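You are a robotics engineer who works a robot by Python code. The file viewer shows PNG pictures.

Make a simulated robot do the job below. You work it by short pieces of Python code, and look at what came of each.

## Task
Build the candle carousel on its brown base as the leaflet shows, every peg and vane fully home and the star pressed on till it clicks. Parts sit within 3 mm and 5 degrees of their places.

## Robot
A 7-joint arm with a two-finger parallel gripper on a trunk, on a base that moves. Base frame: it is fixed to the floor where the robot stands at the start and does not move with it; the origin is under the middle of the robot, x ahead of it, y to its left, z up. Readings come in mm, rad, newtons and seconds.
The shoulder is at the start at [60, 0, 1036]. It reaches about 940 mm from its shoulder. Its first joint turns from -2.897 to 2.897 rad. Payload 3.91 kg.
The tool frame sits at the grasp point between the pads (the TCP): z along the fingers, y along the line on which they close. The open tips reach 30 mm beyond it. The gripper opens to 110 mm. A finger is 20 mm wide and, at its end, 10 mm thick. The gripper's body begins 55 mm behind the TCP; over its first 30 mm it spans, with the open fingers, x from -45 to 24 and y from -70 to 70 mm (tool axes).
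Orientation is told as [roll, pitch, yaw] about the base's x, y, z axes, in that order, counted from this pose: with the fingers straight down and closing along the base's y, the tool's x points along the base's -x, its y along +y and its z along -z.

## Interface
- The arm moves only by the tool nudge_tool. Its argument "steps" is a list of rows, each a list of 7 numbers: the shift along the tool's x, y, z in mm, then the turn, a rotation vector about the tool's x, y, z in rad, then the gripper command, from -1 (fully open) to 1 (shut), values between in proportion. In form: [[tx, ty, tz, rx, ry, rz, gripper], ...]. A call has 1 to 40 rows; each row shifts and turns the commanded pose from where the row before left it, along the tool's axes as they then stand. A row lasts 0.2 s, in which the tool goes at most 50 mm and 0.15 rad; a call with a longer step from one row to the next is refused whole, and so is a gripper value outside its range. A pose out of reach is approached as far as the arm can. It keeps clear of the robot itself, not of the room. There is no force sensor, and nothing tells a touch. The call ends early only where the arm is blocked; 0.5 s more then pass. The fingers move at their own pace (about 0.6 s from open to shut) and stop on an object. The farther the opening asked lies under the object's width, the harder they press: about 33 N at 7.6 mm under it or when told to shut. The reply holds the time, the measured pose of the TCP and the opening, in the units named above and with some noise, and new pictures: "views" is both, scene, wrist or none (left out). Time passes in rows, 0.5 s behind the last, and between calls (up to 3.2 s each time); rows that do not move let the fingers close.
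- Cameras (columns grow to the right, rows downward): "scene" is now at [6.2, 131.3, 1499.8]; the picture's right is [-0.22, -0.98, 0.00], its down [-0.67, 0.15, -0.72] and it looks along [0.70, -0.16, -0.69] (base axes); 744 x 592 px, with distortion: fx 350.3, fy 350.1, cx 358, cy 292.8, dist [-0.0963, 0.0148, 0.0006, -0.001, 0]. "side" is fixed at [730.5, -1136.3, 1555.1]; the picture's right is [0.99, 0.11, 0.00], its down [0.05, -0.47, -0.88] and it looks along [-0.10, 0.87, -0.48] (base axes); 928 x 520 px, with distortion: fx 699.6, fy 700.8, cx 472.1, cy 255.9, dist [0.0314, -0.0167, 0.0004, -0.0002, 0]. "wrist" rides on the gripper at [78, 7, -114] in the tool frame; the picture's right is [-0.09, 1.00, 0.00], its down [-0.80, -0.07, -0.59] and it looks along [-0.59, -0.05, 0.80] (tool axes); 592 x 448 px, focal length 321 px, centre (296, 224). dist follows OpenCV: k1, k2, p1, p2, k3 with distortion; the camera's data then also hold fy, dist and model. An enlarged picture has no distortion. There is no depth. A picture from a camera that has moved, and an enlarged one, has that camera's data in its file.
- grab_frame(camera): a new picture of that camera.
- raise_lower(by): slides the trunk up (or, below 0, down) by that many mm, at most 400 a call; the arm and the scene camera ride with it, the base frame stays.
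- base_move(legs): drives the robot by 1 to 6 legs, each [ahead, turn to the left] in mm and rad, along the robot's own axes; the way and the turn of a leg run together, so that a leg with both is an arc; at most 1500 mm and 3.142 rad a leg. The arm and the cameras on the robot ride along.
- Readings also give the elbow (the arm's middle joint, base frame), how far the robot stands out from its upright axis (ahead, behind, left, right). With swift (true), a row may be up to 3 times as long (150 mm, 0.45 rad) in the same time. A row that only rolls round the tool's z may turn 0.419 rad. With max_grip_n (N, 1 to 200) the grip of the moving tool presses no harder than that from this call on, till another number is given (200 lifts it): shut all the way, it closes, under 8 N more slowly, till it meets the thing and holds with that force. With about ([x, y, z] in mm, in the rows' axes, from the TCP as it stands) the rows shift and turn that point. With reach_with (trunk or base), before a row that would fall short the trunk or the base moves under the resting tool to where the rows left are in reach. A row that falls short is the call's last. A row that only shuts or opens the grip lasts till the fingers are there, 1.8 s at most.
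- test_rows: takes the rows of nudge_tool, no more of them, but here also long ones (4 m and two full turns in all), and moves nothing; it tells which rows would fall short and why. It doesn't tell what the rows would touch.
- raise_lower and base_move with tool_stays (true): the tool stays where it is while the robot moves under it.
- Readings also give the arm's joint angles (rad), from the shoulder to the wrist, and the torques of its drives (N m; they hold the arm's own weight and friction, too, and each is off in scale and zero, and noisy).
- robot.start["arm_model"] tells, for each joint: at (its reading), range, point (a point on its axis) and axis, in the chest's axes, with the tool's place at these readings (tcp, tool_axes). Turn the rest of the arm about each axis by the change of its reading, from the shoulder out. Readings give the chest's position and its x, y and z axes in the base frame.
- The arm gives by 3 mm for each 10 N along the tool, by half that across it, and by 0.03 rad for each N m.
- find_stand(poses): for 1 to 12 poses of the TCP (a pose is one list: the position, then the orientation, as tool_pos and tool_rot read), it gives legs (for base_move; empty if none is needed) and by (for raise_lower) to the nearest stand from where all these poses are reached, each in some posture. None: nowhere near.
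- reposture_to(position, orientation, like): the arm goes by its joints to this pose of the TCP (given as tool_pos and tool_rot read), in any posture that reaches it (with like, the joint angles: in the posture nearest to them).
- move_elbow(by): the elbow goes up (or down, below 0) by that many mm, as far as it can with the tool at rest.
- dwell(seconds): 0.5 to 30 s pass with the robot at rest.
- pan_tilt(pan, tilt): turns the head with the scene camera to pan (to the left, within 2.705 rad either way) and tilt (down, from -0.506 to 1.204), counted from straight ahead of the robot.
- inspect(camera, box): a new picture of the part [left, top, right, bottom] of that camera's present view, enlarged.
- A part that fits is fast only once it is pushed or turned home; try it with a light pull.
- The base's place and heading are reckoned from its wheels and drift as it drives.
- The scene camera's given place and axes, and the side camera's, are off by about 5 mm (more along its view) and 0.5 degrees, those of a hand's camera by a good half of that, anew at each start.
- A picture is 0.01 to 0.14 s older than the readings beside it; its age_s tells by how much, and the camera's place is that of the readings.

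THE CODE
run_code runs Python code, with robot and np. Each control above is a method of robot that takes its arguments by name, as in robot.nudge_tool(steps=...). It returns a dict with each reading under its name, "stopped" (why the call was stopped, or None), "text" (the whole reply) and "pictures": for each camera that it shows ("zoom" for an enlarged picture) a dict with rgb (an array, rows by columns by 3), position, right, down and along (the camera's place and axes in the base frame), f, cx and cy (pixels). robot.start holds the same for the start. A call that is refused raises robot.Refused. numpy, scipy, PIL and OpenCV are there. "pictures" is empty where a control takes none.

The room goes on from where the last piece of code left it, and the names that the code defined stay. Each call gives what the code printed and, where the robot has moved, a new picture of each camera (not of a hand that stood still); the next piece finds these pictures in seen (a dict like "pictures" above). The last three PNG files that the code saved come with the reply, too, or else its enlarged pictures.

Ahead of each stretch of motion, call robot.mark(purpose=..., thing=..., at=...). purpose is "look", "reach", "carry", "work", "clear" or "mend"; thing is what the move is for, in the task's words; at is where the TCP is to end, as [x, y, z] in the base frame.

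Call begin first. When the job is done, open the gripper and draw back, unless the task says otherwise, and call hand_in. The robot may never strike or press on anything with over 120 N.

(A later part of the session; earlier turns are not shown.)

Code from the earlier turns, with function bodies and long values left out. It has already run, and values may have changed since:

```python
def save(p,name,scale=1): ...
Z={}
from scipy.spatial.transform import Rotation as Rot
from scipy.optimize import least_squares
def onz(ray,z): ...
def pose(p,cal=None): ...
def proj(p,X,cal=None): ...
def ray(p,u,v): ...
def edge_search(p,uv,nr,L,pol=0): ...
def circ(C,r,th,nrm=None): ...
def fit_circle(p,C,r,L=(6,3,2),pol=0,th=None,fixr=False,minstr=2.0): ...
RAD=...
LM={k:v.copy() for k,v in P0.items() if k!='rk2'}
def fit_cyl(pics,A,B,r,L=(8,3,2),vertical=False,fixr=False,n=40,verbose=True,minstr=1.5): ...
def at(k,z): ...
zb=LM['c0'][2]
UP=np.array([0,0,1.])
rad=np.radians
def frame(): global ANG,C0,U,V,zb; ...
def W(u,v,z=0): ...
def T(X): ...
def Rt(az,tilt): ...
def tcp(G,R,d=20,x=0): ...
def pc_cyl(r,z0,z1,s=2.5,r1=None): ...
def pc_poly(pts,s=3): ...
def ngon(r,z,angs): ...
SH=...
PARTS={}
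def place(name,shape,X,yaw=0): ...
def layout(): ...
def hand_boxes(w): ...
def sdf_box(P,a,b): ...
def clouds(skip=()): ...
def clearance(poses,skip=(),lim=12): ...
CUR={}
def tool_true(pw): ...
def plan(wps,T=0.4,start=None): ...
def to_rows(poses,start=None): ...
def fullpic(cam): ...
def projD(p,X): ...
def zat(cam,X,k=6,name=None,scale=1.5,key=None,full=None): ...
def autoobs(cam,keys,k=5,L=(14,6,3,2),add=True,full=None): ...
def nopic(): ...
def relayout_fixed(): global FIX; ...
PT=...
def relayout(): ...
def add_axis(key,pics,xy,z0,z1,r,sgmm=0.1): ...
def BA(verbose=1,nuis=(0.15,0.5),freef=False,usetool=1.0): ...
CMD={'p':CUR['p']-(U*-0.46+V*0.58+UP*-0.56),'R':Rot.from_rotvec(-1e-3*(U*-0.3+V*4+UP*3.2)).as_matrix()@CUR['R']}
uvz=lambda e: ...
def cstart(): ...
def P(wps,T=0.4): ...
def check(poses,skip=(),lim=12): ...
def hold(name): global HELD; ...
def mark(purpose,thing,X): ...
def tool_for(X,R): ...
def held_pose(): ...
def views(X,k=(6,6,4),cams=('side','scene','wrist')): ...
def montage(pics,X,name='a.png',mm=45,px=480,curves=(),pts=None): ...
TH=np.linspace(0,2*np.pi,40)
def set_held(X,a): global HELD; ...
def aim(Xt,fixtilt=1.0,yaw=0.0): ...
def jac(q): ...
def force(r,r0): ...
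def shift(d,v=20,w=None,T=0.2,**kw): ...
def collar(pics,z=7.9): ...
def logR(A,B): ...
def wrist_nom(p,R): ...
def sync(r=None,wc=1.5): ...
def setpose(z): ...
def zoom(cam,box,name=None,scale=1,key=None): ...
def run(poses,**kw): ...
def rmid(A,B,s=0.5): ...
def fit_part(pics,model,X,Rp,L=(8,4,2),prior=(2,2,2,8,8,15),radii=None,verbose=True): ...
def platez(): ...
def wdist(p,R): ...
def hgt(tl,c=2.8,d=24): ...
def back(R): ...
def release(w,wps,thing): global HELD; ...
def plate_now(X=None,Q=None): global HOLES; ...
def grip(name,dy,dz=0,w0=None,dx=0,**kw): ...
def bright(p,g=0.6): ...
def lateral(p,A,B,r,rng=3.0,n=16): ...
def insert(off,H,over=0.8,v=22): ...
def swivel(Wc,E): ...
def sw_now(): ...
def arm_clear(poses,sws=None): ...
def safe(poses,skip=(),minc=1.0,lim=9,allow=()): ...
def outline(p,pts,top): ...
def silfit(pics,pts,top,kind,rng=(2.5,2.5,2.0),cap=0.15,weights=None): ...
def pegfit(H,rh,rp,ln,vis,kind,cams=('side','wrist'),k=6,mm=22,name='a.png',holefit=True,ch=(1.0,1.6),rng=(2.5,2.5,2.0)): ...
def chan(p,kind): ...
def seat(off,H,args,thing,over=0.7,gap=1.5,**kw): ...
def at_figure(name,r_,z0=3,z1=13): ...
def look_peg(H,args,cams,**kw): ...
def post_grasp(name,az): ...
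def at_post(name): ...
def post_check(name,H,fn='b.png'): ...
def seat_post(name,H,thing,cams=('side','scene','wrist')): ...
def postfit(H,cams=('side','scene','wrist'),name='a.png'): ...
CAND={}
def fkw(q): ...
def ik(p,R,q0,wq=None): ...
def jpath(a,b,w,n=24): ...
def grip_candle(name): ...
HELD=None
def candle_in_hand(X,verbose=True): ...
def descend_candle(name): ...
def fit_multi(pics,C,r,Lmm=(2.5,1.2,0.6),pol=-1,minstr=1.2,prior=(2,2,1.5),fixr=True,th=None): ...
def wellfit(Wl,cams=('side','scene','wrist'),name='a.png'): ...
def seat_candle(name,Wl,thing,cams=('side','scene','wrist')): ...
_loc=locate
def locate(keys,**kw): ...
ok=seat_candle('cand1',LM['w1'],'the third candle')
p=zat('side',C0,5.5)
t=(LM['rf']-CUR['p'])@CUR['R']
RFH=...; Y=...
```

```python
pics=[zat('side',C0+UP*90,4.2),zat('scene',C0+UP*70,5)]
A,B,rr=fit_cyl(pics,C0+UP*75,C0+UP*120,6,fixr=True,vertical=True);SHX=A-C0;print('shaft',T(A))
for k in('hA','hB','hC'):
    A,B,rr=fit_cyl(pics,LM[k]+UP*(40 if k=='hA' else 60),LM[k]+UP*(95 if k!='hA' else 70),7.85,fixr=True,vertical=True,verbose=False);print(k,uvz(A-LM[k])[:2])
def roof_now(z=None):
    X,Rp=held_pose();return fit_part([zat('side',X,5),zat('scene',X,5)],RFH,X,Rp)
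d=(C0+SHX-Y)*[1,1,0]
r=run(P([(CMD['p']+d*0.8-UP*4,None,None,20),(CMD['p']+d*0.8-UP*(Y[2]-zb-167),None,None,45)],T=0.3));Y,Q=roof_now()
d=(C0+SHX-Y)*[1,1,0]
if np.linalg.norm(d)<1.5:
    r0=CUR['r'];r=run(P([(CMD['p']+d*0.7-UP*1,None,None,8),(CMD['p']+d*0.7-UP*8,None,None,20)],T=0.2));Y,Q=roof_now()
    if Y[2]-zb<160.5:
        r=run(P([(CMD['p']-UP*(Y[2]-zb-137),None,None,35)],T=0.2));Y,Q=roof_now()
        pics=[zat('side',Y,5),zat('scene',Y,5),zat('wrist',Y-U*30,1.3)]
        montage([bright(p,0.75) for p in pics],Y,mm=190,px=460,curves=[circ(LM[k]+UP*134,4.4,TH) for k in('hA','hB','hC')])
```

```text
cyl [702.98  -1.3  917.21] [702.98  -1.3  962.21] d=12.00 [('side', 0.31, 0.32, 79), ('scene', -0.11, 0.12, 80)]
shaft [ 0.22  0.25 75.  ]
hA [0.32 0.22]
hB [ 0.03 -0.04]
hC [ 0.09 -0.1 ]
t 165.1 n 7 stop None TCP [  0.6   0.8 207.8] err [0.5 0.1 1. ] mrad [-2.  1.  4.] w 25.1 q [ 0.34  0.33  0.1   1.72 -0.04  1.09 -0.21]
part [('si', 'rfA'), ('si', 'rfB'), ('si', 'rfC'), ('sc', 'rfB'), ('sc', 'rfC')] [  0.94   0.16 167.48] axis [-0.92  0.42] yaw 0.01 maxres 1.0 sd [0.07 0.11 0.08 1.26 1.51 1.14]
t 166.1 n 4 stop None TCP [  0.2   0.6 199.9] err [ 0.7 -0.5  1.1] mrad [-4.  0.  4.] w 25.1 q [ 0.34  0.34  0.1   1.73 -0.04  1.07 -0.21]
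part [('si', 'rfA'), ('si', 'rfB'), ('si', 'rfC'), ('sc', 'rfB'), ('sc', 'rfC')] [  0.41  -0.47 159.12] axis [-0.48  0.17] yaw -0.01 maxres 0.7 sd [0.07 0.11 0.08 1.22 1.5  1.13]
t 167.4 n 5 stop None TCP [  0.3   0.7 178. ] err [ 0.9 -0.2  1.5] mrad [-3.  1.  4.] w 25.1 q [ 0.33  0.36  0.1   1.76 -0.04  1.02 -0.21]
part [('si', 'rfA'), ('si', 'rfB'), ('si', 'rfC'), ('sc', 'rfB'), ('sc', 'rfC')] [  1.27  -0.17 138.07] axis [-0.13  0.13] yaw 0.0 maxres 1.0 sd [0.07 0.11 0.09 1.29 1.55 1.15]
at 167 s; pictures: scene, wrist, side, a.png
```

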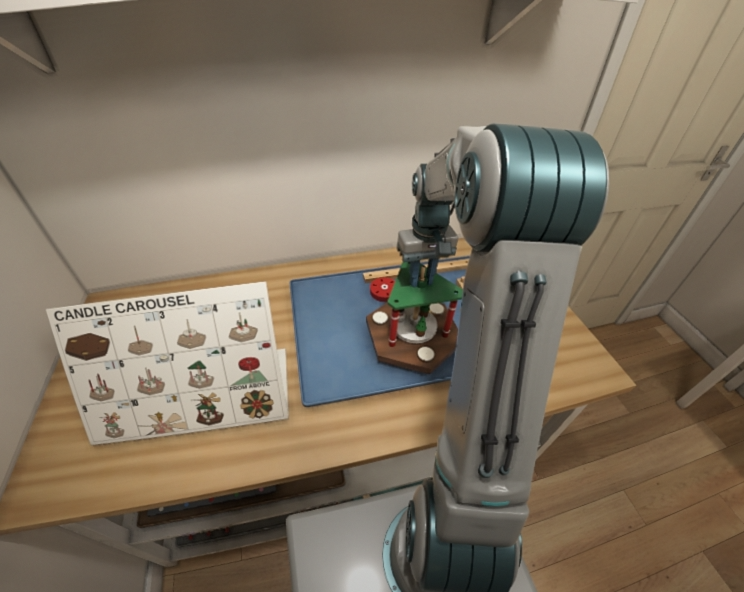

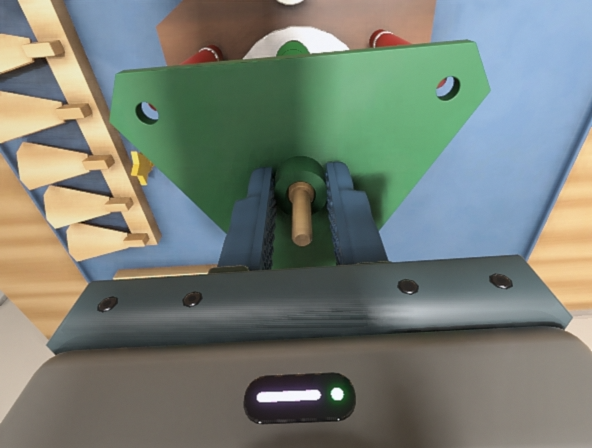

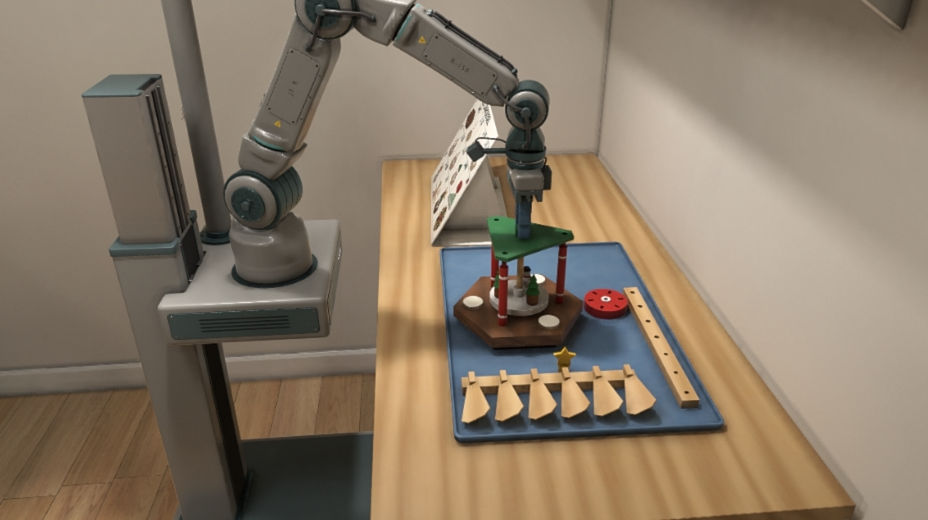

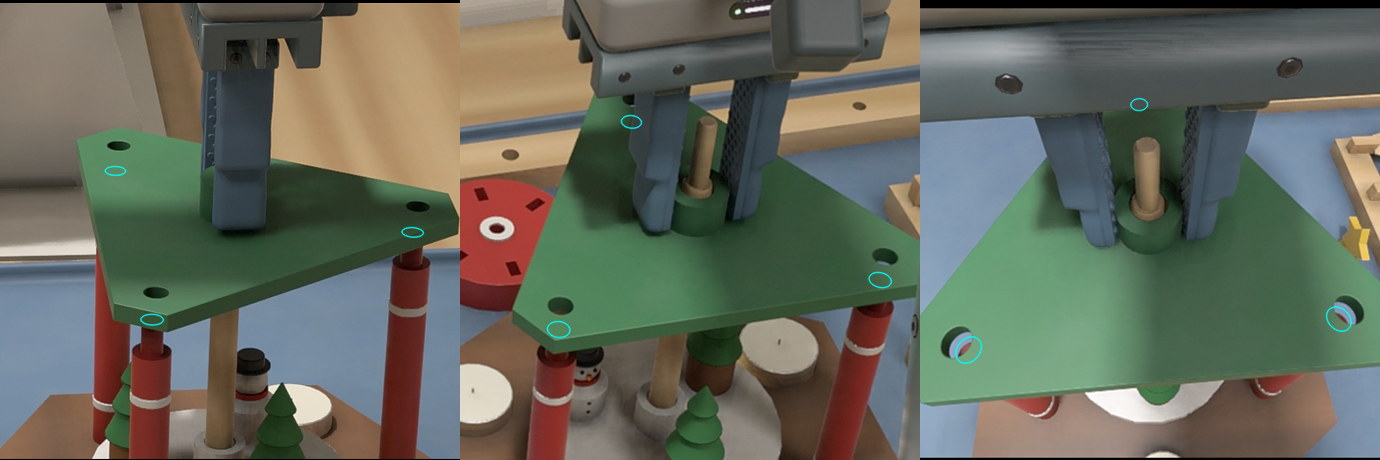

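```python
d=U*-0.95+V*0.2;r0=CUR['r']
r=run(P([(CMD['p']+d-UP*2.5,None,None,10),(CMD['p']+d-UP*9,None,None,18)],T=0.2));Y,Q=roof_now();print(force(r,r0))
if Y[2]-zb<130.3:
    mark('work','the green roof: press it home on the posts',tool_for(C0+UP*120,CMD['R']))
    r=run(P([(CMD['p']-UP*(Y[2]-zb-120+2.0),None,None,20)],T=0.2));print(force(r,r0))
    RFH2={'rf':RFH['rf']}
    X,Rp=held_pose();print(T(X))
    pics=[zat('side',X,5),zat('scene',X,5),zat('wrist',X-U*30,1.3)]
    montage([bright(p,0.75) for p in pics],C0+UP*125,mm=190,px=460,curves=[circ(LM[k]+UP*128,4.97,TH) for k in('hA','hB','hC')])
```

```text
t 168.7 n 5 stop None TCP [ -0.9   0.5 168.1] err [ 0.4 -1.  -0.2] mrad [-3.  1.  4.] w 25.1 q [ 0.33  0.37  0.1   1.78 -0.05  0.99 -0.21]
part [('si', 'rfA'), ('si', 'rfB'), ('sc', 'rfB'), ('sc', 'rfC')] [ -0.75   0.46 127.4 ] axis [-1.03  1.16] yaw -0.04 maxres 0.1 sd [0.11 0.13 0.1  1.95 2.33 1.63]
[-0.6  0.  -0. ]
t 170.0 n 4 stop None TCP [ -1.3   1.9 160.6] err [-0.2  0.9  1.8] mrad [-3. -1.  4.] w 25.1 q [ 0.36  0.38  0.14  1.8  -0.07  0.97 -0.19]
[ 0.1 -0.2 -4. ]
[ -1.5    1.33 119.4 ]
at 170 s; pictures: scene, wrist, side, a.png
```

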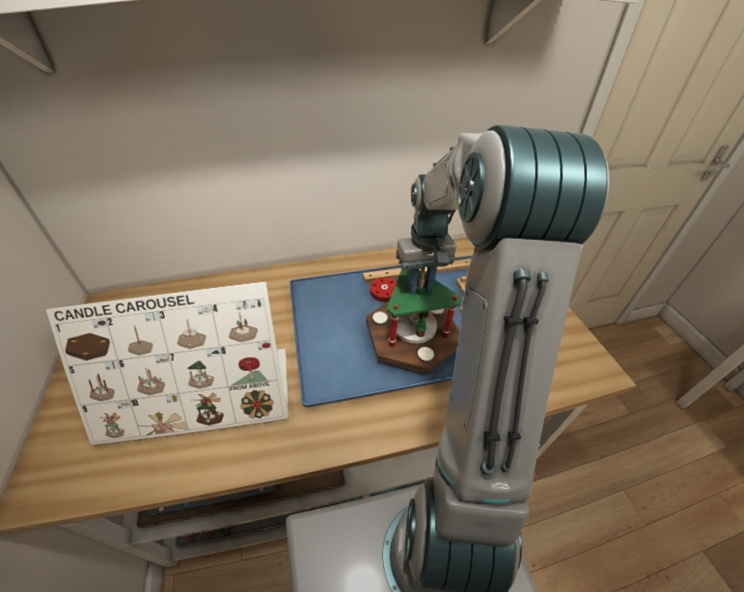

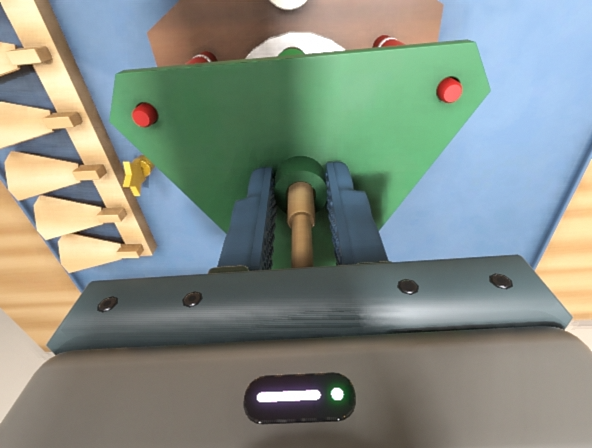

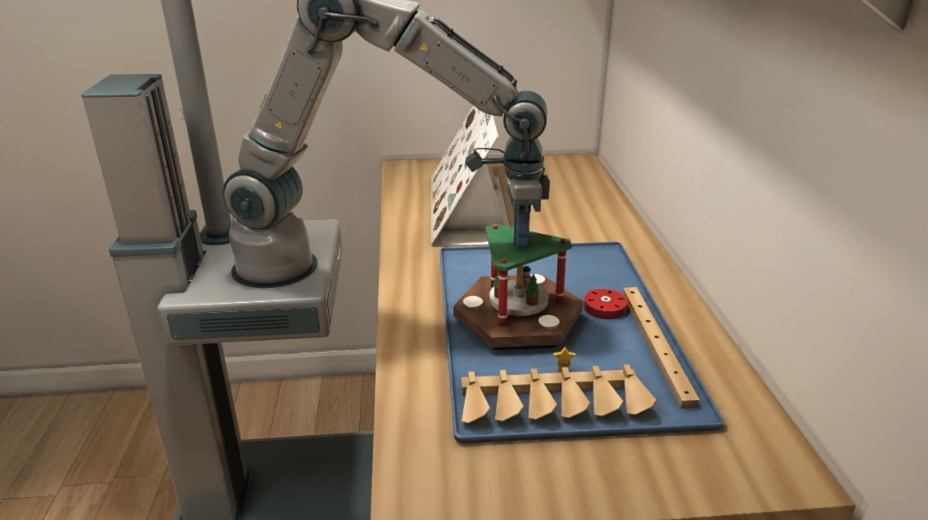

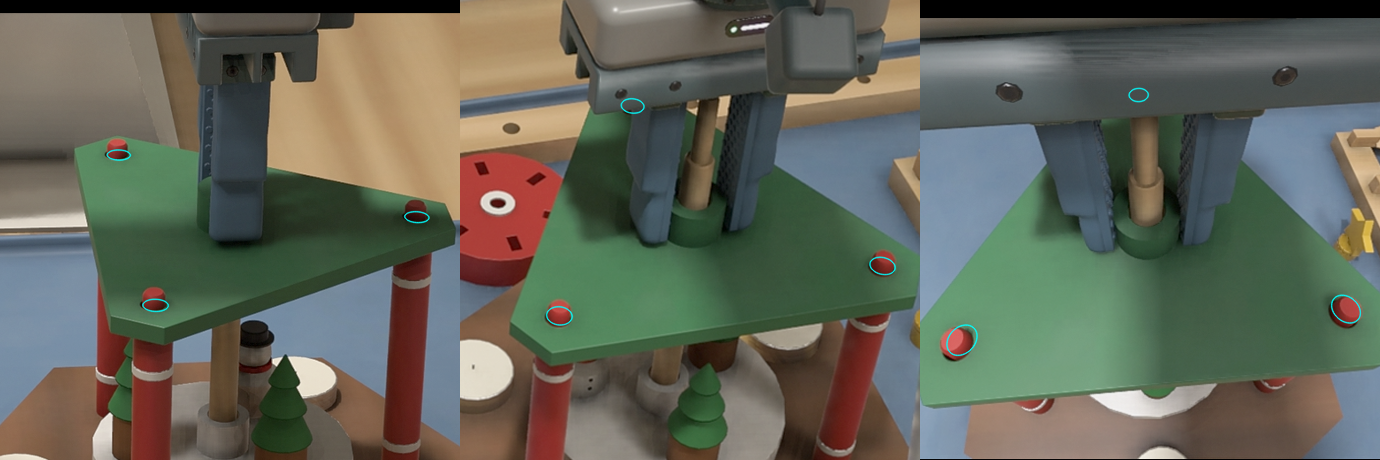

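```python
PT['roof']=('roof',(0,0,120),0);SH['hub']=pc_cyl(41.7,0,20);PT['hub']=('hub',tuple(T(LM['hub'])[:2])+(-36,),0);relayout()
r=release(40,[(CMD['p']+UP*14,None,40,80),(CMD['p']+UP*26+U*45,None,44,130)],'the green roof')
pics=[zat('side',C0+UP*125,5),zat('scene',C0+UP*125,5)]
Y,Q=fit_part(pics,{'rf':RFH['rf']},C0+UP*120,PARTS['roof'][2])
A,B,rr=fit_cyl(pics,C0+UP*170,C0+UP*192,4,vertical=True);print('tip',T(A))
for p in(Z['s_base'],Z['s1_base'],Z['d_rack']):
    f=fit_circle(p,at('hub',LM['sl0'][2]),41.5,L=(6,3,2),pol=0);g=fit_circle(p,LM['hub'],4.3,L=(4,2),pol=1);print('hub r',round(f['r'],2),round(f['inl'],2),'hole r',round(g['r'],2))
print([T(onz(ray(Z['w3_hub'],u/1.2,v/1.2),LM['sl1'][2]))-T(LM['sl1']) for u,v in[(150,143),(272,91),(275,124),(153,175)]])
print([(round(np.hypot(*(T(LM['sl%d'%i])-T(LM['hub']))[:2]),2),round(np.degrees(np.arctan2(*(T(LM['sl%d'%i])-T(LM['hub']))[1::-1])),1)) for i in range(6)],T(LM['hub']),T(LM['sl0']))
Rg=Rt(0,0);pg=at('hub',LM['sl0'][2]-14+30);pre=pg+UP*22
ps=P([(W(150,12,178),Rg,80,170),(pre+UP*70+U*4,Rg,100,200),(pre+UP*14,Rg,100,140),(pre,Rg,100,50)])
if safe(ps,lim=30,minc=5):
    mark('reach','the red hub (step 8)',pg);r=run(ps);locate(['hub'],k=3.5)
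    print('hub in tool',(LM['hub']-CUR['p'])@CUR['R'])
    Z['w_hub']=zat('wrist',LM['hub'],2.2);save(Z['w_hub'],'a.png',1.5)
```

```text
t 171.8 n 6 stop None TCP [ 44.    1.1 184.8] err [0.3 0.  0.2] mrad [-4. -0.  3.] w 44.2 q [ 0.34  0.46  0.14  1.59 -0.07  1.09 -0.17]
part [] [  0.   0. 120.] axis [0. 0.] yaw -0.0 maxres None sd [ 2.  2.  2.  8.  8. 15.]
  cyl [ 702.84   -1.01 1012.21] [ 702.84   -1.01 1034.21] d=8.12 [('side', 0.02, 0.09, 62), ('scene', -0.04, 0.06, 74)]
tip [  0.14   0.57 170.  ]
hub r 41.73 1.0 hole r 4.04
hub r 41.68 0.75 hole r 4.08
hub r 41.62 1.0 hole r 4.18
[array([ 1.13, -5.79,  0.  ]), array([-4.56,  3.18,  0.  ]), array([0.11, 6.12, 0.  ]), array([ 6.  , -3.07,  0.  ])]
[(np.float64(29.99), np.float64(1.8)), (np.float64(29.86), np.float64(-58.2)), (np.float64(29.95), np.float64(-118.3)), (np.float64(29.91), np.float64(-178.2)), (np.float64(30.15), np.float64(121.7)), (np.float64(29.9), np.float64(61.9))] [177.17  27.62 -14.42] [207.15  28.54 -16.06]
clear {'post3/tip': (26.5, 1), 'roof/tip': (24.6, 1), 'post3/cam': (11.9, 10), 'roof/cam': (-1.8, 10), 'roof/brk': (20.7, 10), 'hub/tip': (11.5, 10), 'tray/tip': (27.5, 10)} arm (58.8, 10, -34) sw -4 | every row is in reach
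at 172 s; pictures: scene, wrist, side, 1018_zoom.png, 1020_zoom.png
```

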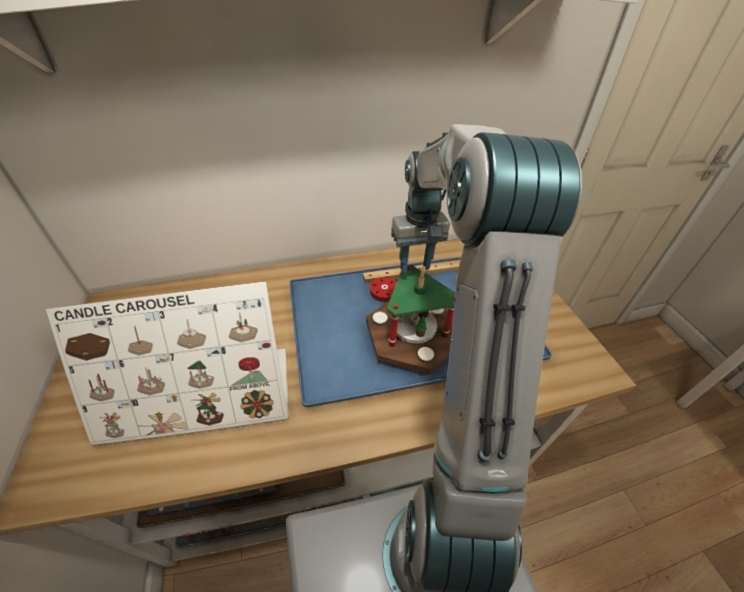

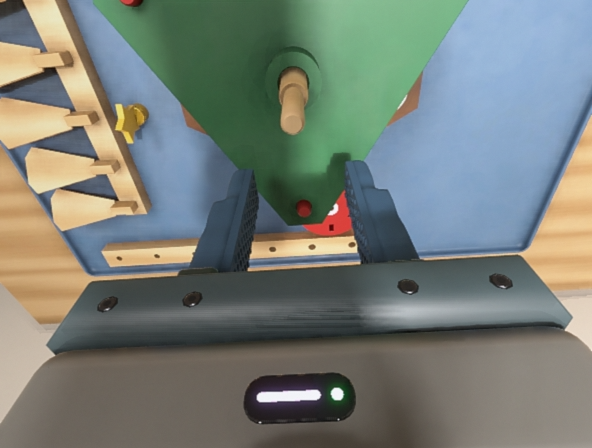

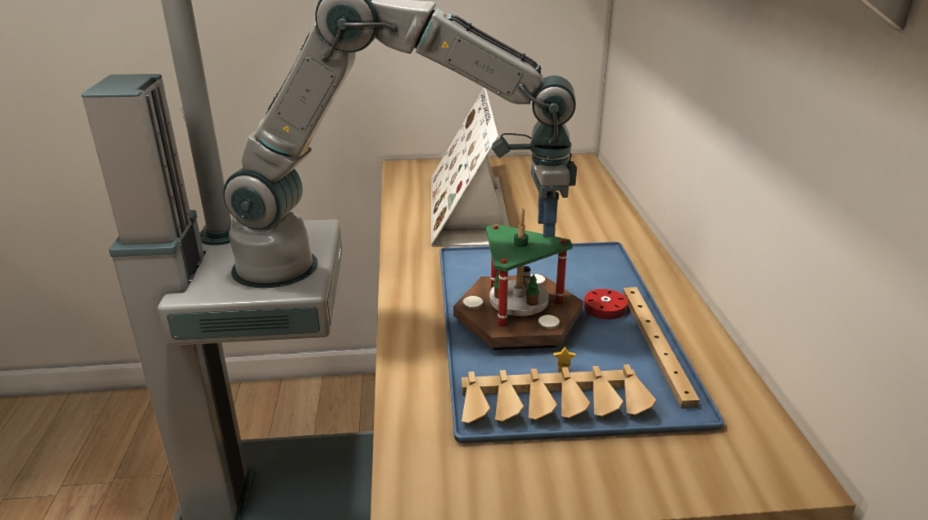

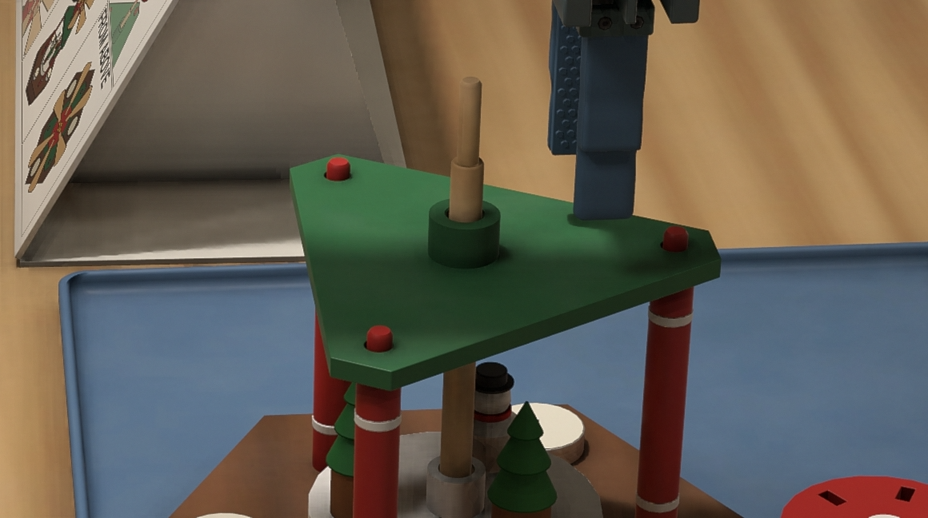

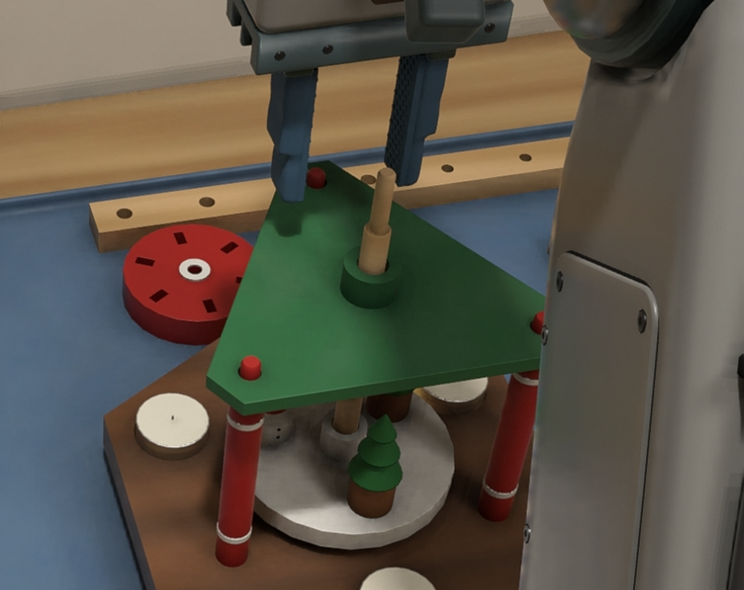

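```python
for az in(-30,-35,-40,-45):
    print(az,clearance([(pg,Rt(az,0),96),(pre,Rt(az,0),96)],lim=25))
Rg=Rt(-38,0)
ps=P([(W(150,20,180),Rt(-22,0),80,170),(pre+UP*75+U*4,Rg,96,200),(pre+UP*14,Rg,96,130),(pre,Rg,96,50)])
if safe(ps,lim=30,minc=5):
    mark('reach','the red hub (step 8)',pg);r=run(ps);locate(['hub'],k=3.5)
    print('hub in tool',(LM['hub']-CUR['p'])@CUR['R'])
    Z['w_hub']=zat('wrist',LM['hub'],2.2);save(Z['w_hub'],'a.png',1.5)
```

```text
-30 {'base/tip': (23.1, 0), 'base/fing': (21.1, 0), 'hub/tip': (6.3, 0), 'hub/fing': (14.4, 0), 'tray/tip': (5.5, 0), 'rack/tip': (9.6, 0), 'rack/fing': (17.1, 0)}
-35 {'base/tip': (18.2, 1), 'base/fing': (15.7, 0), 'hub/tip': (6.3, 0), 'hub/fing': (14.4, 0), 'tray/tip': (5.5, 0), 'rack/tip': (5.4, 0), 'rack/fing': (15.6, 0)}
-40 {'base/tip': (13.2, 1), 'base/fing': (10.4, 0), 'hub/tip': (6.3, 0), 'hub/fing': (14.4, 0), 'tray/tip': (5.5, 0), 'rack/tip': (2.3, 0), 'rack/fing': (15.4, 0)}
-45 {'base/tip': (8.6, 1), 'base/fing': (5.3, 0), 'hub/tip': (6.3, 0), 'hub/fing': (14.4, 0), 'tray/tip': (5.5, 0), 'rack/tip': (-0.5, 0), 'rack/fing': (15.4, 0)}
clear {'roof/tip': (24.1, 2), 'post3/tip': (24.0, 2), 'base/tip': (15.2, 11), 'hub/tip': (10.1, 11), 'rack/tip': (10.9, 11), 'base/fing': (22.7, 11), 'tray/tip': (27.5, 11)} arm (58.8, 11, -34) sw -4 | every row is in reach
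t 174.7 n 12 stop None TCP [176.9  27.8  22.1] err [-0.6  0.4  0.3] mrad [-2.  0.  1.] w 96.1 q [ 0.14  0.98 -0.01  1.14  0.01  1.03  0.52]
locate ['hub'] shift [ 0.6  -0.14  0.25] [-0.  -0.1  0. ] maxres 0.2 err vs cmd [0.3  0.08 0.43]
hub in tool [ 0.21 -0.2  36.78]
at 175 s; pictures: scene, wrist, side, a.png
```

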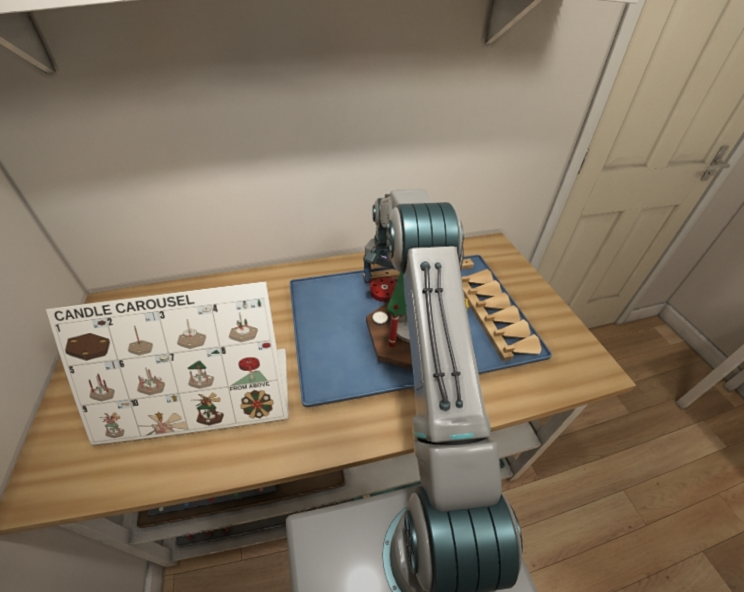

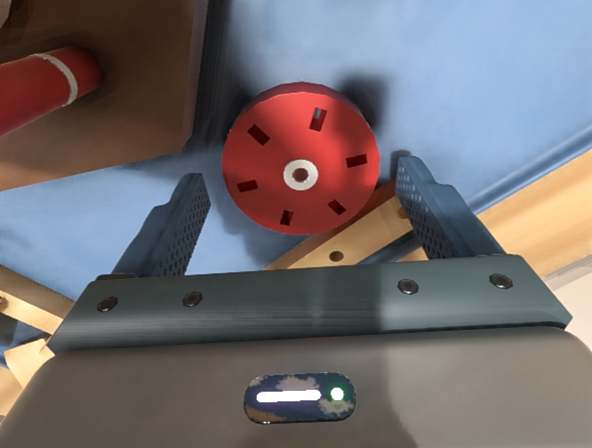

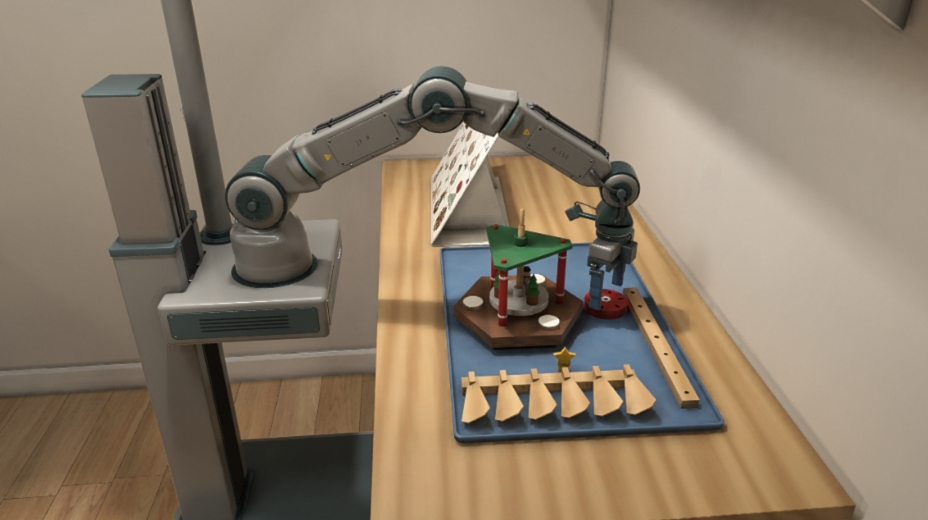

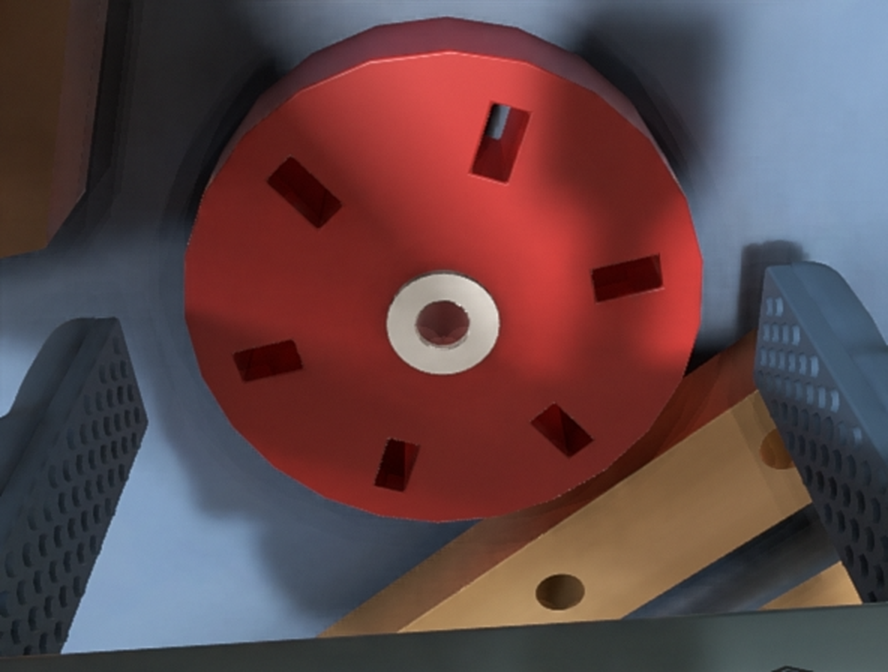

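```python
def seg_samples(segs,step=0.6,trim=0.8):
    Pm=[];Tm=[]
    for a,b in segs:
        a=np.array(a,float);b=np.array(b,float);L=np.linalg.norm(b-a);t=(b-a)/L;s=np.arange(trim,L-trim+1e-6,step);Pm+=list(a+np.outer(s,t));Tm+=[t]*len(s)
    return np.array(Pm),np.array(Tm)
def circ_samples(r,z,n=60):
    th=np.linspace(0,2*np.pi,n,endpoint=False);return np.c_[r*np.cos(th),r*np.sin(th),z+0*th],np.c_[-np.sin(th),np.cos(th),0*th]
def fit_edges(pics,model,X,Rp,Lmm=(1.8,0.9,0.45),prior=(2,2,1,5,5,40),minstr=1.0,label='',masks=None):
    Pm,Tm=model;x=np.zeros(6);prior=np.array(prior,float)
    def mk(x): return X+x[:3],Rot.from_rotvec(x[3:]*1e-3).as_matrix()@Rp
    for L in Lmm:
        Y,Q=mk(x);D=[]
        for ip,p in enumerate(pics):
            sc=p['f']/np.linalg.norm(Y-pose(p)[0]);Pw=Pm@Q.T+Y;uv=proj(p,Pw);t=proj(p,Pw+0.1*Tm@Q.T)-uv;nr=np.c_[t[:,1],-t[:,0]];nr/=np.linalg.norm(nr,axis=1)[:,None]
            off,st=edge_search(p,uv,nr,max(2,L*sc));ok=st>minstr
            if masks is not None and masks[ip] is not None: ok&=masks[ip]
            D.append((p,uv+nr*off[:,None],nr,ok,sc))
        def res(x,parts=False):
            Y,Q=mk(x);o=[((proj(p,Pm@Q.T+Y)-E)*nr).sum(1)[ok]/sc/max(0.12,L/5) for p,E,nr,ok,sc in D]
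            return o if parts else np.r_[np.concatenate(o),x/prior*3]
        x=least_squares(res,x,loss='cauchy',x_scale=[1,1,1,20,20,20]).x
    Y,Q=mk(x);print('  '+label,T(Y),'axis',(uvz(Q[:,2])[:2]*1e3).round(0),'yaw %.2f'%yaw_of(Q),'inl',[(p['cam'][:2],int((abs(e)<1.5).sum())) for p,e in zip(pics,res(x,True))],'of',len(Pm))
    return Y,Q
def yaw_of(Q): return np.degrees(np.arctan2(Q[:,0]@V,Q[:,0]@U))
def Rz(deg): return Rot.from_euler('z',ANG+rad(deg)).as_matrix()
def slot_pts(i,l=5.38,w=2.85):
    c,s=np.cos(rad(60*i)),np.sin(rad(60*i));return [np.array([(30+a)*c-b*s,(30+a)*s+b*c,20]) for a,b in[(-l,-w),(l,-w),(l,w),(-l,w)]]
def hub_model(slots=range(6)):
    segs=[(q[j],q[(j+1)%4]) for q in map(slot_pts,slots) for j in range(4)];a,b=seg_samples(segs);c,d=circ_samples(9.1,21.6);return np.vstack([a,c]),np.vstack([b,d])
HUBM=hub_model()
def hub_curves(Y,Q): return [np.array(slot_pts(i)+slot_pts(i)[:1])@Q.T+Y for i in range(6)]
r=run(P([(CMD['p']+CMD['R']@[0.2,-0.2,0]-UP*21.3,None,92.5,40)],T=0.2));locate(['hub'],k=3.5)
t=(LM['hub']-CUR['p'])@CUR['R'];print('hub in tool',t)
if np.hypot(t[0],t[1])<2 and t[2]<18:
    r=grip('hub',t[1],dx=t[0]*0.6)
    Y,Q=fit_edges([zat('wrist',LM['hub'],2.0)],HUBM,at('hub',LM['sl0'][2]-20),Rz(1.8),prior=(2,2,0.5,3,3,40),label='hub');PARTS['hub']=('hub',Y,Q);hold('hub');print(HELD[1])
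    p0=CMD['p'];Rc=CMD['R'];Rd=Rot.from_euler('z',rad(-30-yaw_of(Q))).as_matrix()@Rc;hov=tool_for(C0+UP*201+U*0.1+V*0.5,Rd);dirh=(p0-hov)*[1,1,0];dirh/=np.linalg.norm(dirh)
    ps=P([(p0+UP*35,None,None,90),(p0+UP*195-dirh*8,rmid(Rc,Rd,0.6),None,190),(hov+dirh*80+UP*17,Rd,None,170),(hov+UP*12,Rd,None,130),(hov,Rd,None,40)])
    if 79<r['gripper_width']<85 and safe(ps,allow=('tray/held',),lim=25):
        mark('carry','the red hub onto the spindle',tool_for(C0+UP*164,Rd));r=run(ps)
        X,Rp=held_pose();pics=[zat('side',X,6),zat('scene',X,6)]
        Y,Q=fit_edges(pics,HUBM,X,Rp,label='hub');print('hand says',T(X))
        montage(pics,X+UP*5,mm=120,px=440,curves=hub_curves(Y,Q))
```

```text
t 175.8 n 4 stop None TCP [176.1  27.9   1. ] err [-1.6  0.6  0.7] mrad [-2.  2.  1.] w 92.9 q [ 0.14  1.   -0.01  1.14  0.01  0.99  0.52]
locate ['hub'] shift [1.09 0.13 0.3 ] [ 0.  -0.1  0. ] maxres 0.3 err vs cmd [0.25 0.44 0.69]
hub in tool [-0.27 -0.27 15.75]
t 177.1 n 2 stop None TCP [176.4  27.4   1.2] err [-0.9  0.3  1.1] mrad [-2.  1.  2.] w 82.3 q [ 0.14  1.01 -0.01  1.14  0.01  0.99  0.52]
  hub [176.53  27.05 -36.48] axis [-0.  3.] yaw 1.67 inl [('wr', 331)] of 336
[-0.16 -0.47 37.75]
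clear {'base/held': (18.3, 0), 'tray/tip': (11.0, 0), 'tray/held': (3.2, 0), 'rack/held': (5.6, 1), 'shaft/held': (18.9, 11), 'shaft/tip': (12.2, 15)} arm (51.4, 0, -29) sw 1 | every row is in reach
t 180.8 n 16 stop None TCP [  0.5   0.5 239.1] err [ 0.1 -0.6  0.6] mrad [0. 3. 4.] w 82.2 q [ 0.11  0.31 -0.18  1.66  0.06  1.18  0.92]
  hub [  0.86  -0.27 202.37] axis [1. 0.] yaw -29.85 inl [('si', 296), ('sc', 242)] of 336
hand says [  0.06   0.2  201.32]
at 181 s; pictures: scene, wrist, side, a.png
```

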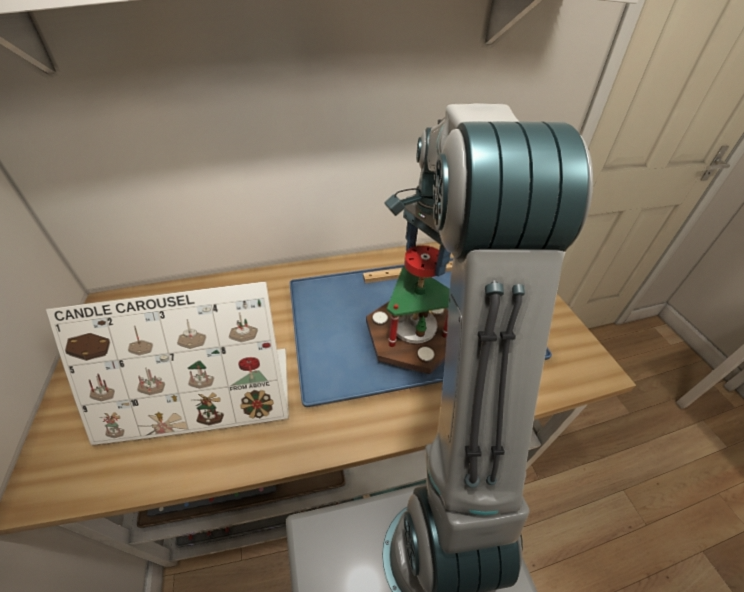

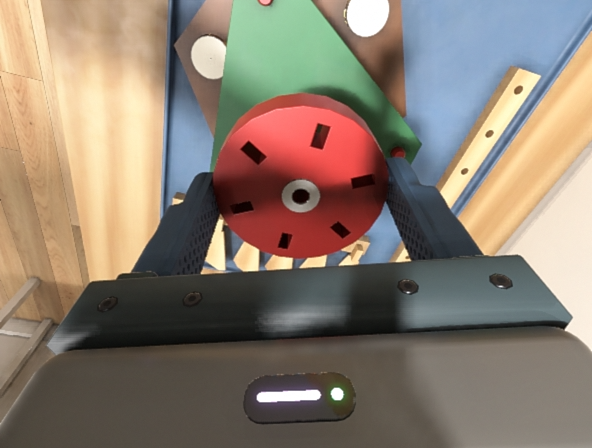

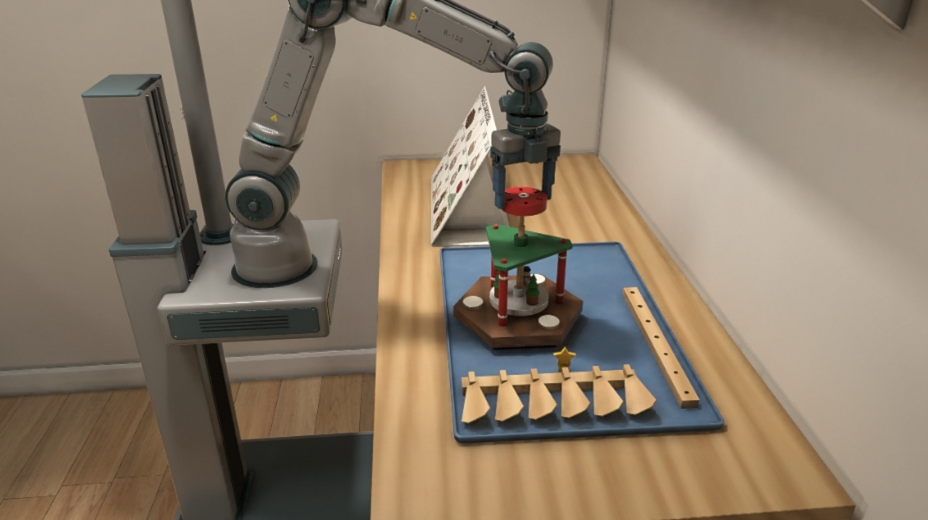

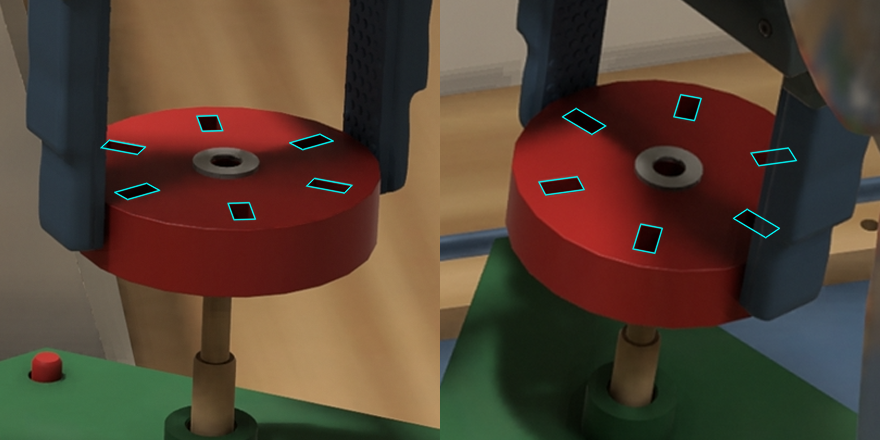

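```python
import dis,io
def brief(fn):
    out=[]
    for i in dis.get_instructions(fn):
        if i.opname in('RESUME','PUSH_NULL','PRECALL','CACHE','POP_TOP','NOP','EXTENDED_ARG'): continue
        o=i.opname
        a=i.argrepr
        if o.startswith('LOAD_CONST'): out.append(a if not a.startswith('<code') else '<code>')
        elif o.startswith('LOAD_ATTR') or o.startswith('LOAD_METHOD'): out.append('.'+a.replace('NULL|self + ','').replace(' + NULL|self',''))
        elif o.startswith('LOAD'): out.append(a.replace('NULL + ','').replace(' + NULL',''))
        elif o.startswith('STORE_FAST') or o.startswith('STORE_GLOBAL') or o.startswith('STORE_DEREF'): out.append('=>'+a+';')
        elif o=='BINARY_OP': out.append(a)
        elif o.startswith('CALL'): out.append('C%s'%i.arg)
        elif o=='BINARY_SUBSCR': out.append('[]')
        elif o=='STORE_SUBSCR': out.append('[]=;')
        else: out.append(o.lower()[:11]+(':'+a if a else ''))
    print(fn.__name__,' '.join(out),'\n')
for f in [shift,release,grip,run,P,hold,insert,safe,force,held_pose,set_held,aim,tool_for,sync,relayout,place]: brief(f)
```

```text
shift run P CMD 'p' [] d + None w, v build_tuple build_list T ('T',) C2 build_tuple build_map kw dict_merge C1 return_valu 

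release None =>HELD; CMD 'p' [] CMD 'R' [] =>Rc, p0; mark 'clear' thing, wps -1 [] 0 [] C3 run p0, Rc w build_tuple build_list plan wps, p0 Rc, w build_tuple 0.3 ('start', 'T') C3 + C1 return_valu 

grip abs CMD 'R' [] (2, 2) [] C1 0.995 compare_op:bool(<) pop_jump_if:to L1 CMD 'R' [] 0 dy 0 build_list @ UP dz * + back CMD 'R' [] C1 dx * - jump_forwar:to L2 CMD 'R' [] dx, dy 0 build_list @ UP dz * + =>d; CMD 'p' [] d + =>p1; CUR 'p' [] d + =>pb; run p1 CMD 'R' [] w0 copy to_bool pop_jump_if:to L3 CUR 'w' [] 3.2 - build_tuple p1 CMD 'R' [] 0 build_tuple build_list build_tuple build_map kw dict_merge C1 =>r; CUR 'p' [] pb + 2 / CUR 'p' []=; hold name C1 0 HELD 1 [] 1 []=; r return_valu 

run to_rows poses CMD 'p' [] CMD 'R' [] build_tuple C2 =>rows; robot .nudge_tool () rows 'none' ('steps', 'views') build_const kw dict_merge C1 =>r; poses -1 [] 2 [] CUR 'w' []=; poses -1 [] 0 [] poses -1 [] 1 [] swap CMD 'p' []=; CMD 'R' []=; sync r C1 CUR 'pm' [] CMD 'p' [] - =>e; logR CUR 'Rm' [] CMD 'R' [] C2 =>er; LOG .append dict rows CUR 'pw' [] r, e er ('rows', 'pw', 'r', 'e', 'er') C5 C1 print 't' r 'time' [] 'n' len rows C1 'stop' r 'stopped' [] 'TCP' T CUR 'p' [] C1 .round 1 C1 'err' uvz e C1 .round 1 C1 'mrad' uvz er C1 .round 0 C1 'w' r 'gripper_width' [] 'q' np .array r 'joint angles' [] C1 C16 r 'stopped' [] to_bool pop_jump_if:to L1 print r 'text' [] C1 r return_valu 

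P plan wps, T cstart C0 ('start',) C3 return_valu 

hold PARTS name [] unpack_sequ =>s, X; =>Rp, name; CUR 'R' [] .T X CUR 'p' [] - @ CUR 'R' [] .T Rp @ build_tuple =>HELD; return_cons:None 

insert held_pose C0 unpack_sequ =>X, _; X 2 [] H 2 [] - =>dz; CUR 'r' [] =>r0; run P CMD 'p' [] off - UP 0.6 * - None None 6 build_tuple CMD 'p' [] off - UP dz, over + * - None None v build_tuple build_list 0.2 ('T',) C2 C1 =>r; print '  F' force r, r0 C2 'origin above seat %.1f' held_pose C0 0 [] 2 [] H 2 [] - % C3 r return_valu 

safe make_cell:minc make_cell:allow clearance poses, skip lim C3 =>c; robot .test_rows to_rows poses CMD 'p' [] CMD 'R' [] build_tuple C2 ('steps',) C1 'text' [] =>t; arm_clear poses C1 =>ac; print 'clear' c 'arm' ac 'sw' round sw_now C0 C1 '|' t C8 t .startswith 'every row is in reach' C1 copy to_bool pop_jump_if:to L1 all allow minc build_tuple <code> make_functi set_functio:closure c .items C0 get_iter C0 C1 copy to_bool pop_jump_if:to L1 ac 0 [] 8 compare_op:> return_valu 

force jac r 'joint angles' [] C1 =>J; np .array r 'joint torques' [] C1 np .array r0 'joint torques' [] C1 - =>dt; np .linalg .lstsq J None 3 binary_slic .T dt None ('rcond',) C3 0 [] =>F; uvz np .array r 'chest axes' [] C1 .T F @ C1 .round 1 C1 return_valu 

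held_pose CUR 'p' [] CUR 'R' [] HELD 1 [] @ + CUR 'R' [] HELD 2 [] @ build_tuple return_valu 

set_held held_pose C0 unpack_sequ =>_, Rp; a np .linalg .norm a C1 / =>a; Rot .from_rotvec np .cross Rp None None build_slice 2 build_tuple [] a C2 C1 .as_matrix C0 =>Q; HELD 0 [] CUR 'R' [] .T X CUR 'p' [] - @ CUR 'R' [] .T Q @ Rp @ build_tuple =>HELD; return_cons:None 

aim held_pose C0 unpack_sequ =>X, Rp; Rot .from_rotvec np .cross Rp None None build_slice 2 build_tuple [] UP C2 fixtilt * UP yaw * + C1 .as_matrix C0 =>Q; np .array Xt C1 Q CUR 'p' [] X - @ + =>pn; CMD 'p' [] pn CUR 'p' [] - + Q CMD 'R' [] @ build_tuple return_valu 

tool_for np .array X C1 R HELD 1 [] @ - return_valu 

sync robot .grab_frame 'wrist' ('camera',) C1 'pictures' [] 'wrist' [] =>pw; r pop_jump_if:to L1 add_tg r, pw C2 r CUR 'r' []=; CUR 'r' [] =>r, pw; CUR 'pw' []=; tool_true pw C1 unpack_sequ =>p1, R1; CAL 'tool' [] =>c; R_from r 'tool_rot' [] C1 =>R2; np .array r 'tool_pos' [] C1 R2, c None 3 binary_slic @ + =>p2; p1, p2 + 2 / =>pm; Rot .from_matrix R1, R2 build_list C1 .mean C0 .as_matrix C0 =>Rm, pm; CUR 'pm' []=; Rm CUR 'Rm' []=; np .linalg .norm pm CMD 'p' [] - C1 2.0 compare_op:bool(>) pop_jump_if:to L2 0 =>wc; pm, wc 0.6 * CMD 'p' [] * + 1 wc 0.6 * + / CUR 'p' []=; Rot .from_matrix Rm CMD 'R' [] build_list C1 .mean 1 wc 0.1 * 1e-09 + build_list C1 .as_matrix C0 CUR 'R' []=; return_cons:None 

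relayout frame C0 PT .items C0 get_iter for_iter:to L2 unpack_sequ =>k; unpack_sequ =>s, x; =>y; place k, s W x C0 y C4 jump_backwa:to L1 end_for relayout_fixed C0 return_cons:None 

place shape np .array X float C2 Rot .from_euler 'z' ANG rad yaw C1 + C2 .as_matrix C0 build_tuple PARTS name []=; return_cons:None
at 181 s; pictures: none, as the robot has not moved
```

```python
Xs=W(0,0,175)
ps=[zat('side',Xs,6),zat('scene',Xs,6)]
A_,B_,r_=fit_cyl(ps,W(0.1,0.5,135),W(0.1,0.5,160),6.0) if False else (None,None,None)
pics=[zat('side',Y+20*UP,6),zat('scene',Y+20*UP,6)]
Y,Q=fit_edges(pics,HUBM,Y,Q,label='hub')[:2]
print(T(Y),yaw_of(Q))
montage(pics,Y,'a.png',mm=110,px=700,curves=hub_curves(Y,Q))
A_,B_,r_=fit_cyl(ps,W(0.1,0.5,167),W(0.1,0.5,185),4.0,L=(5,3,2))
print(T(A_),T(B_))
```

```text
hub [  0.89  -0.31 202.41] axis [1. 1.] yaw -29.85 inl [('si', 298), ('sc', 241)] of 336
[  0.89  -0.31 202.41] -29.850565429409013
  cyl [ 702.91   -1.23 1009.21] [ 702.98   -3.93 1027.21] d=7.80 [('side', 0.01, 0.03, 76), ('scene', -0.28, 0.28, 9)]
[  0.17   0.33 167.  ] [ -0.26  -2.33 185.  ]
at 181 s; pictures: a.png
```

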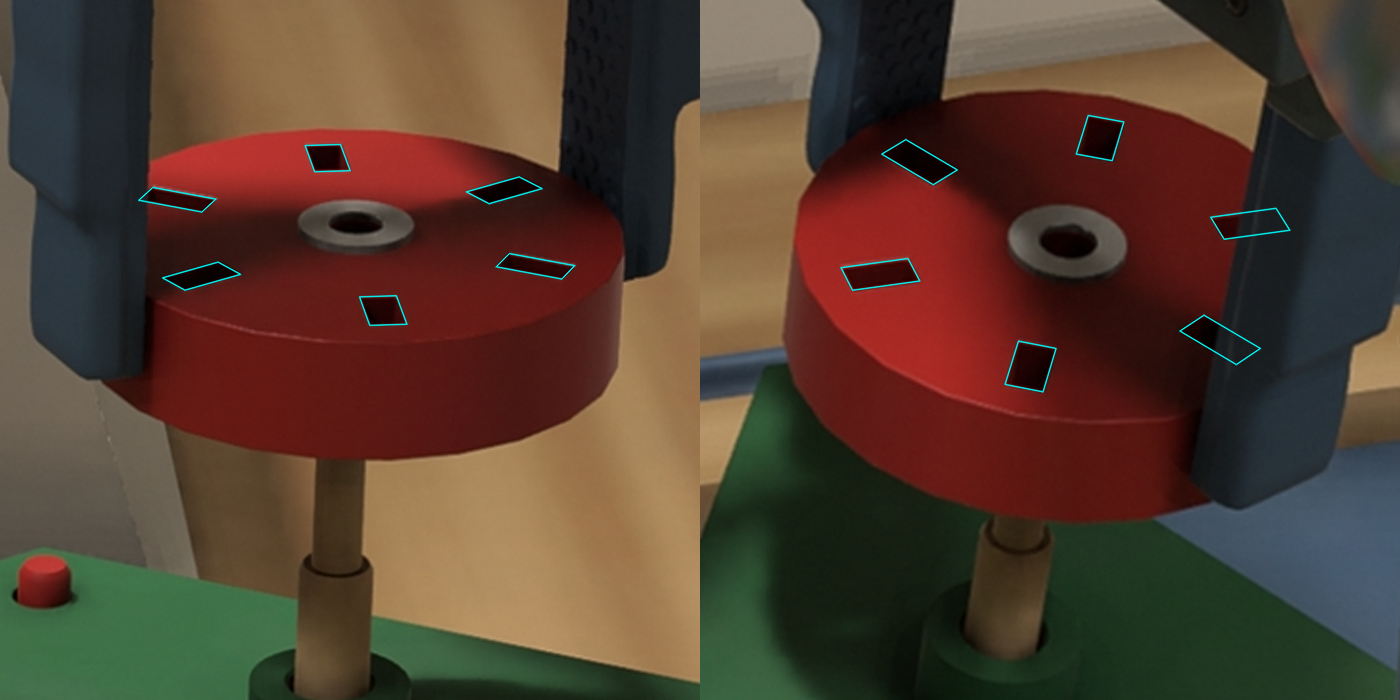

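```python
for _ in range(2):
    Xs=W(0,0,165)
    ps=[zat('side',Xs,6),zat('scene',Xs,6)]
    A_,B_,r_=fit_cyl(ps,W(0.1,0.5,145),W(0.1,0.5,161),5.8,L=(6,3,2),vertical=True)
    print(T(A_),T(B_))
montage(ps,Xs,'a.png',mm=60,px=700,curves=[circ(W(0.14,0.5,164),5.8,TH),circ(W(0.14,0.5,164),4,TH)])
```

```text
cyl [702.91  -1.21 987.21] [ 702.91   -1.21 1003.21] d=11.96 [('side', 0.23, 0.23, 80), ('scene', -0.17, 0.17, 80)]
[  0.17   0.35 145.  ] [  0.17   0.35 161.  ]
  cyl [702.91  -1.21 987.21] [ 702.91   -1.21 1003.21] d=11.97 [('side', 0.25, 0.25, 80), ('scene', -0.18, 0.18, 80)]
[  0.17   0.35 145.  ] [  0.17   0.35 161.  ]
at 181 s; pictures: a.png
```

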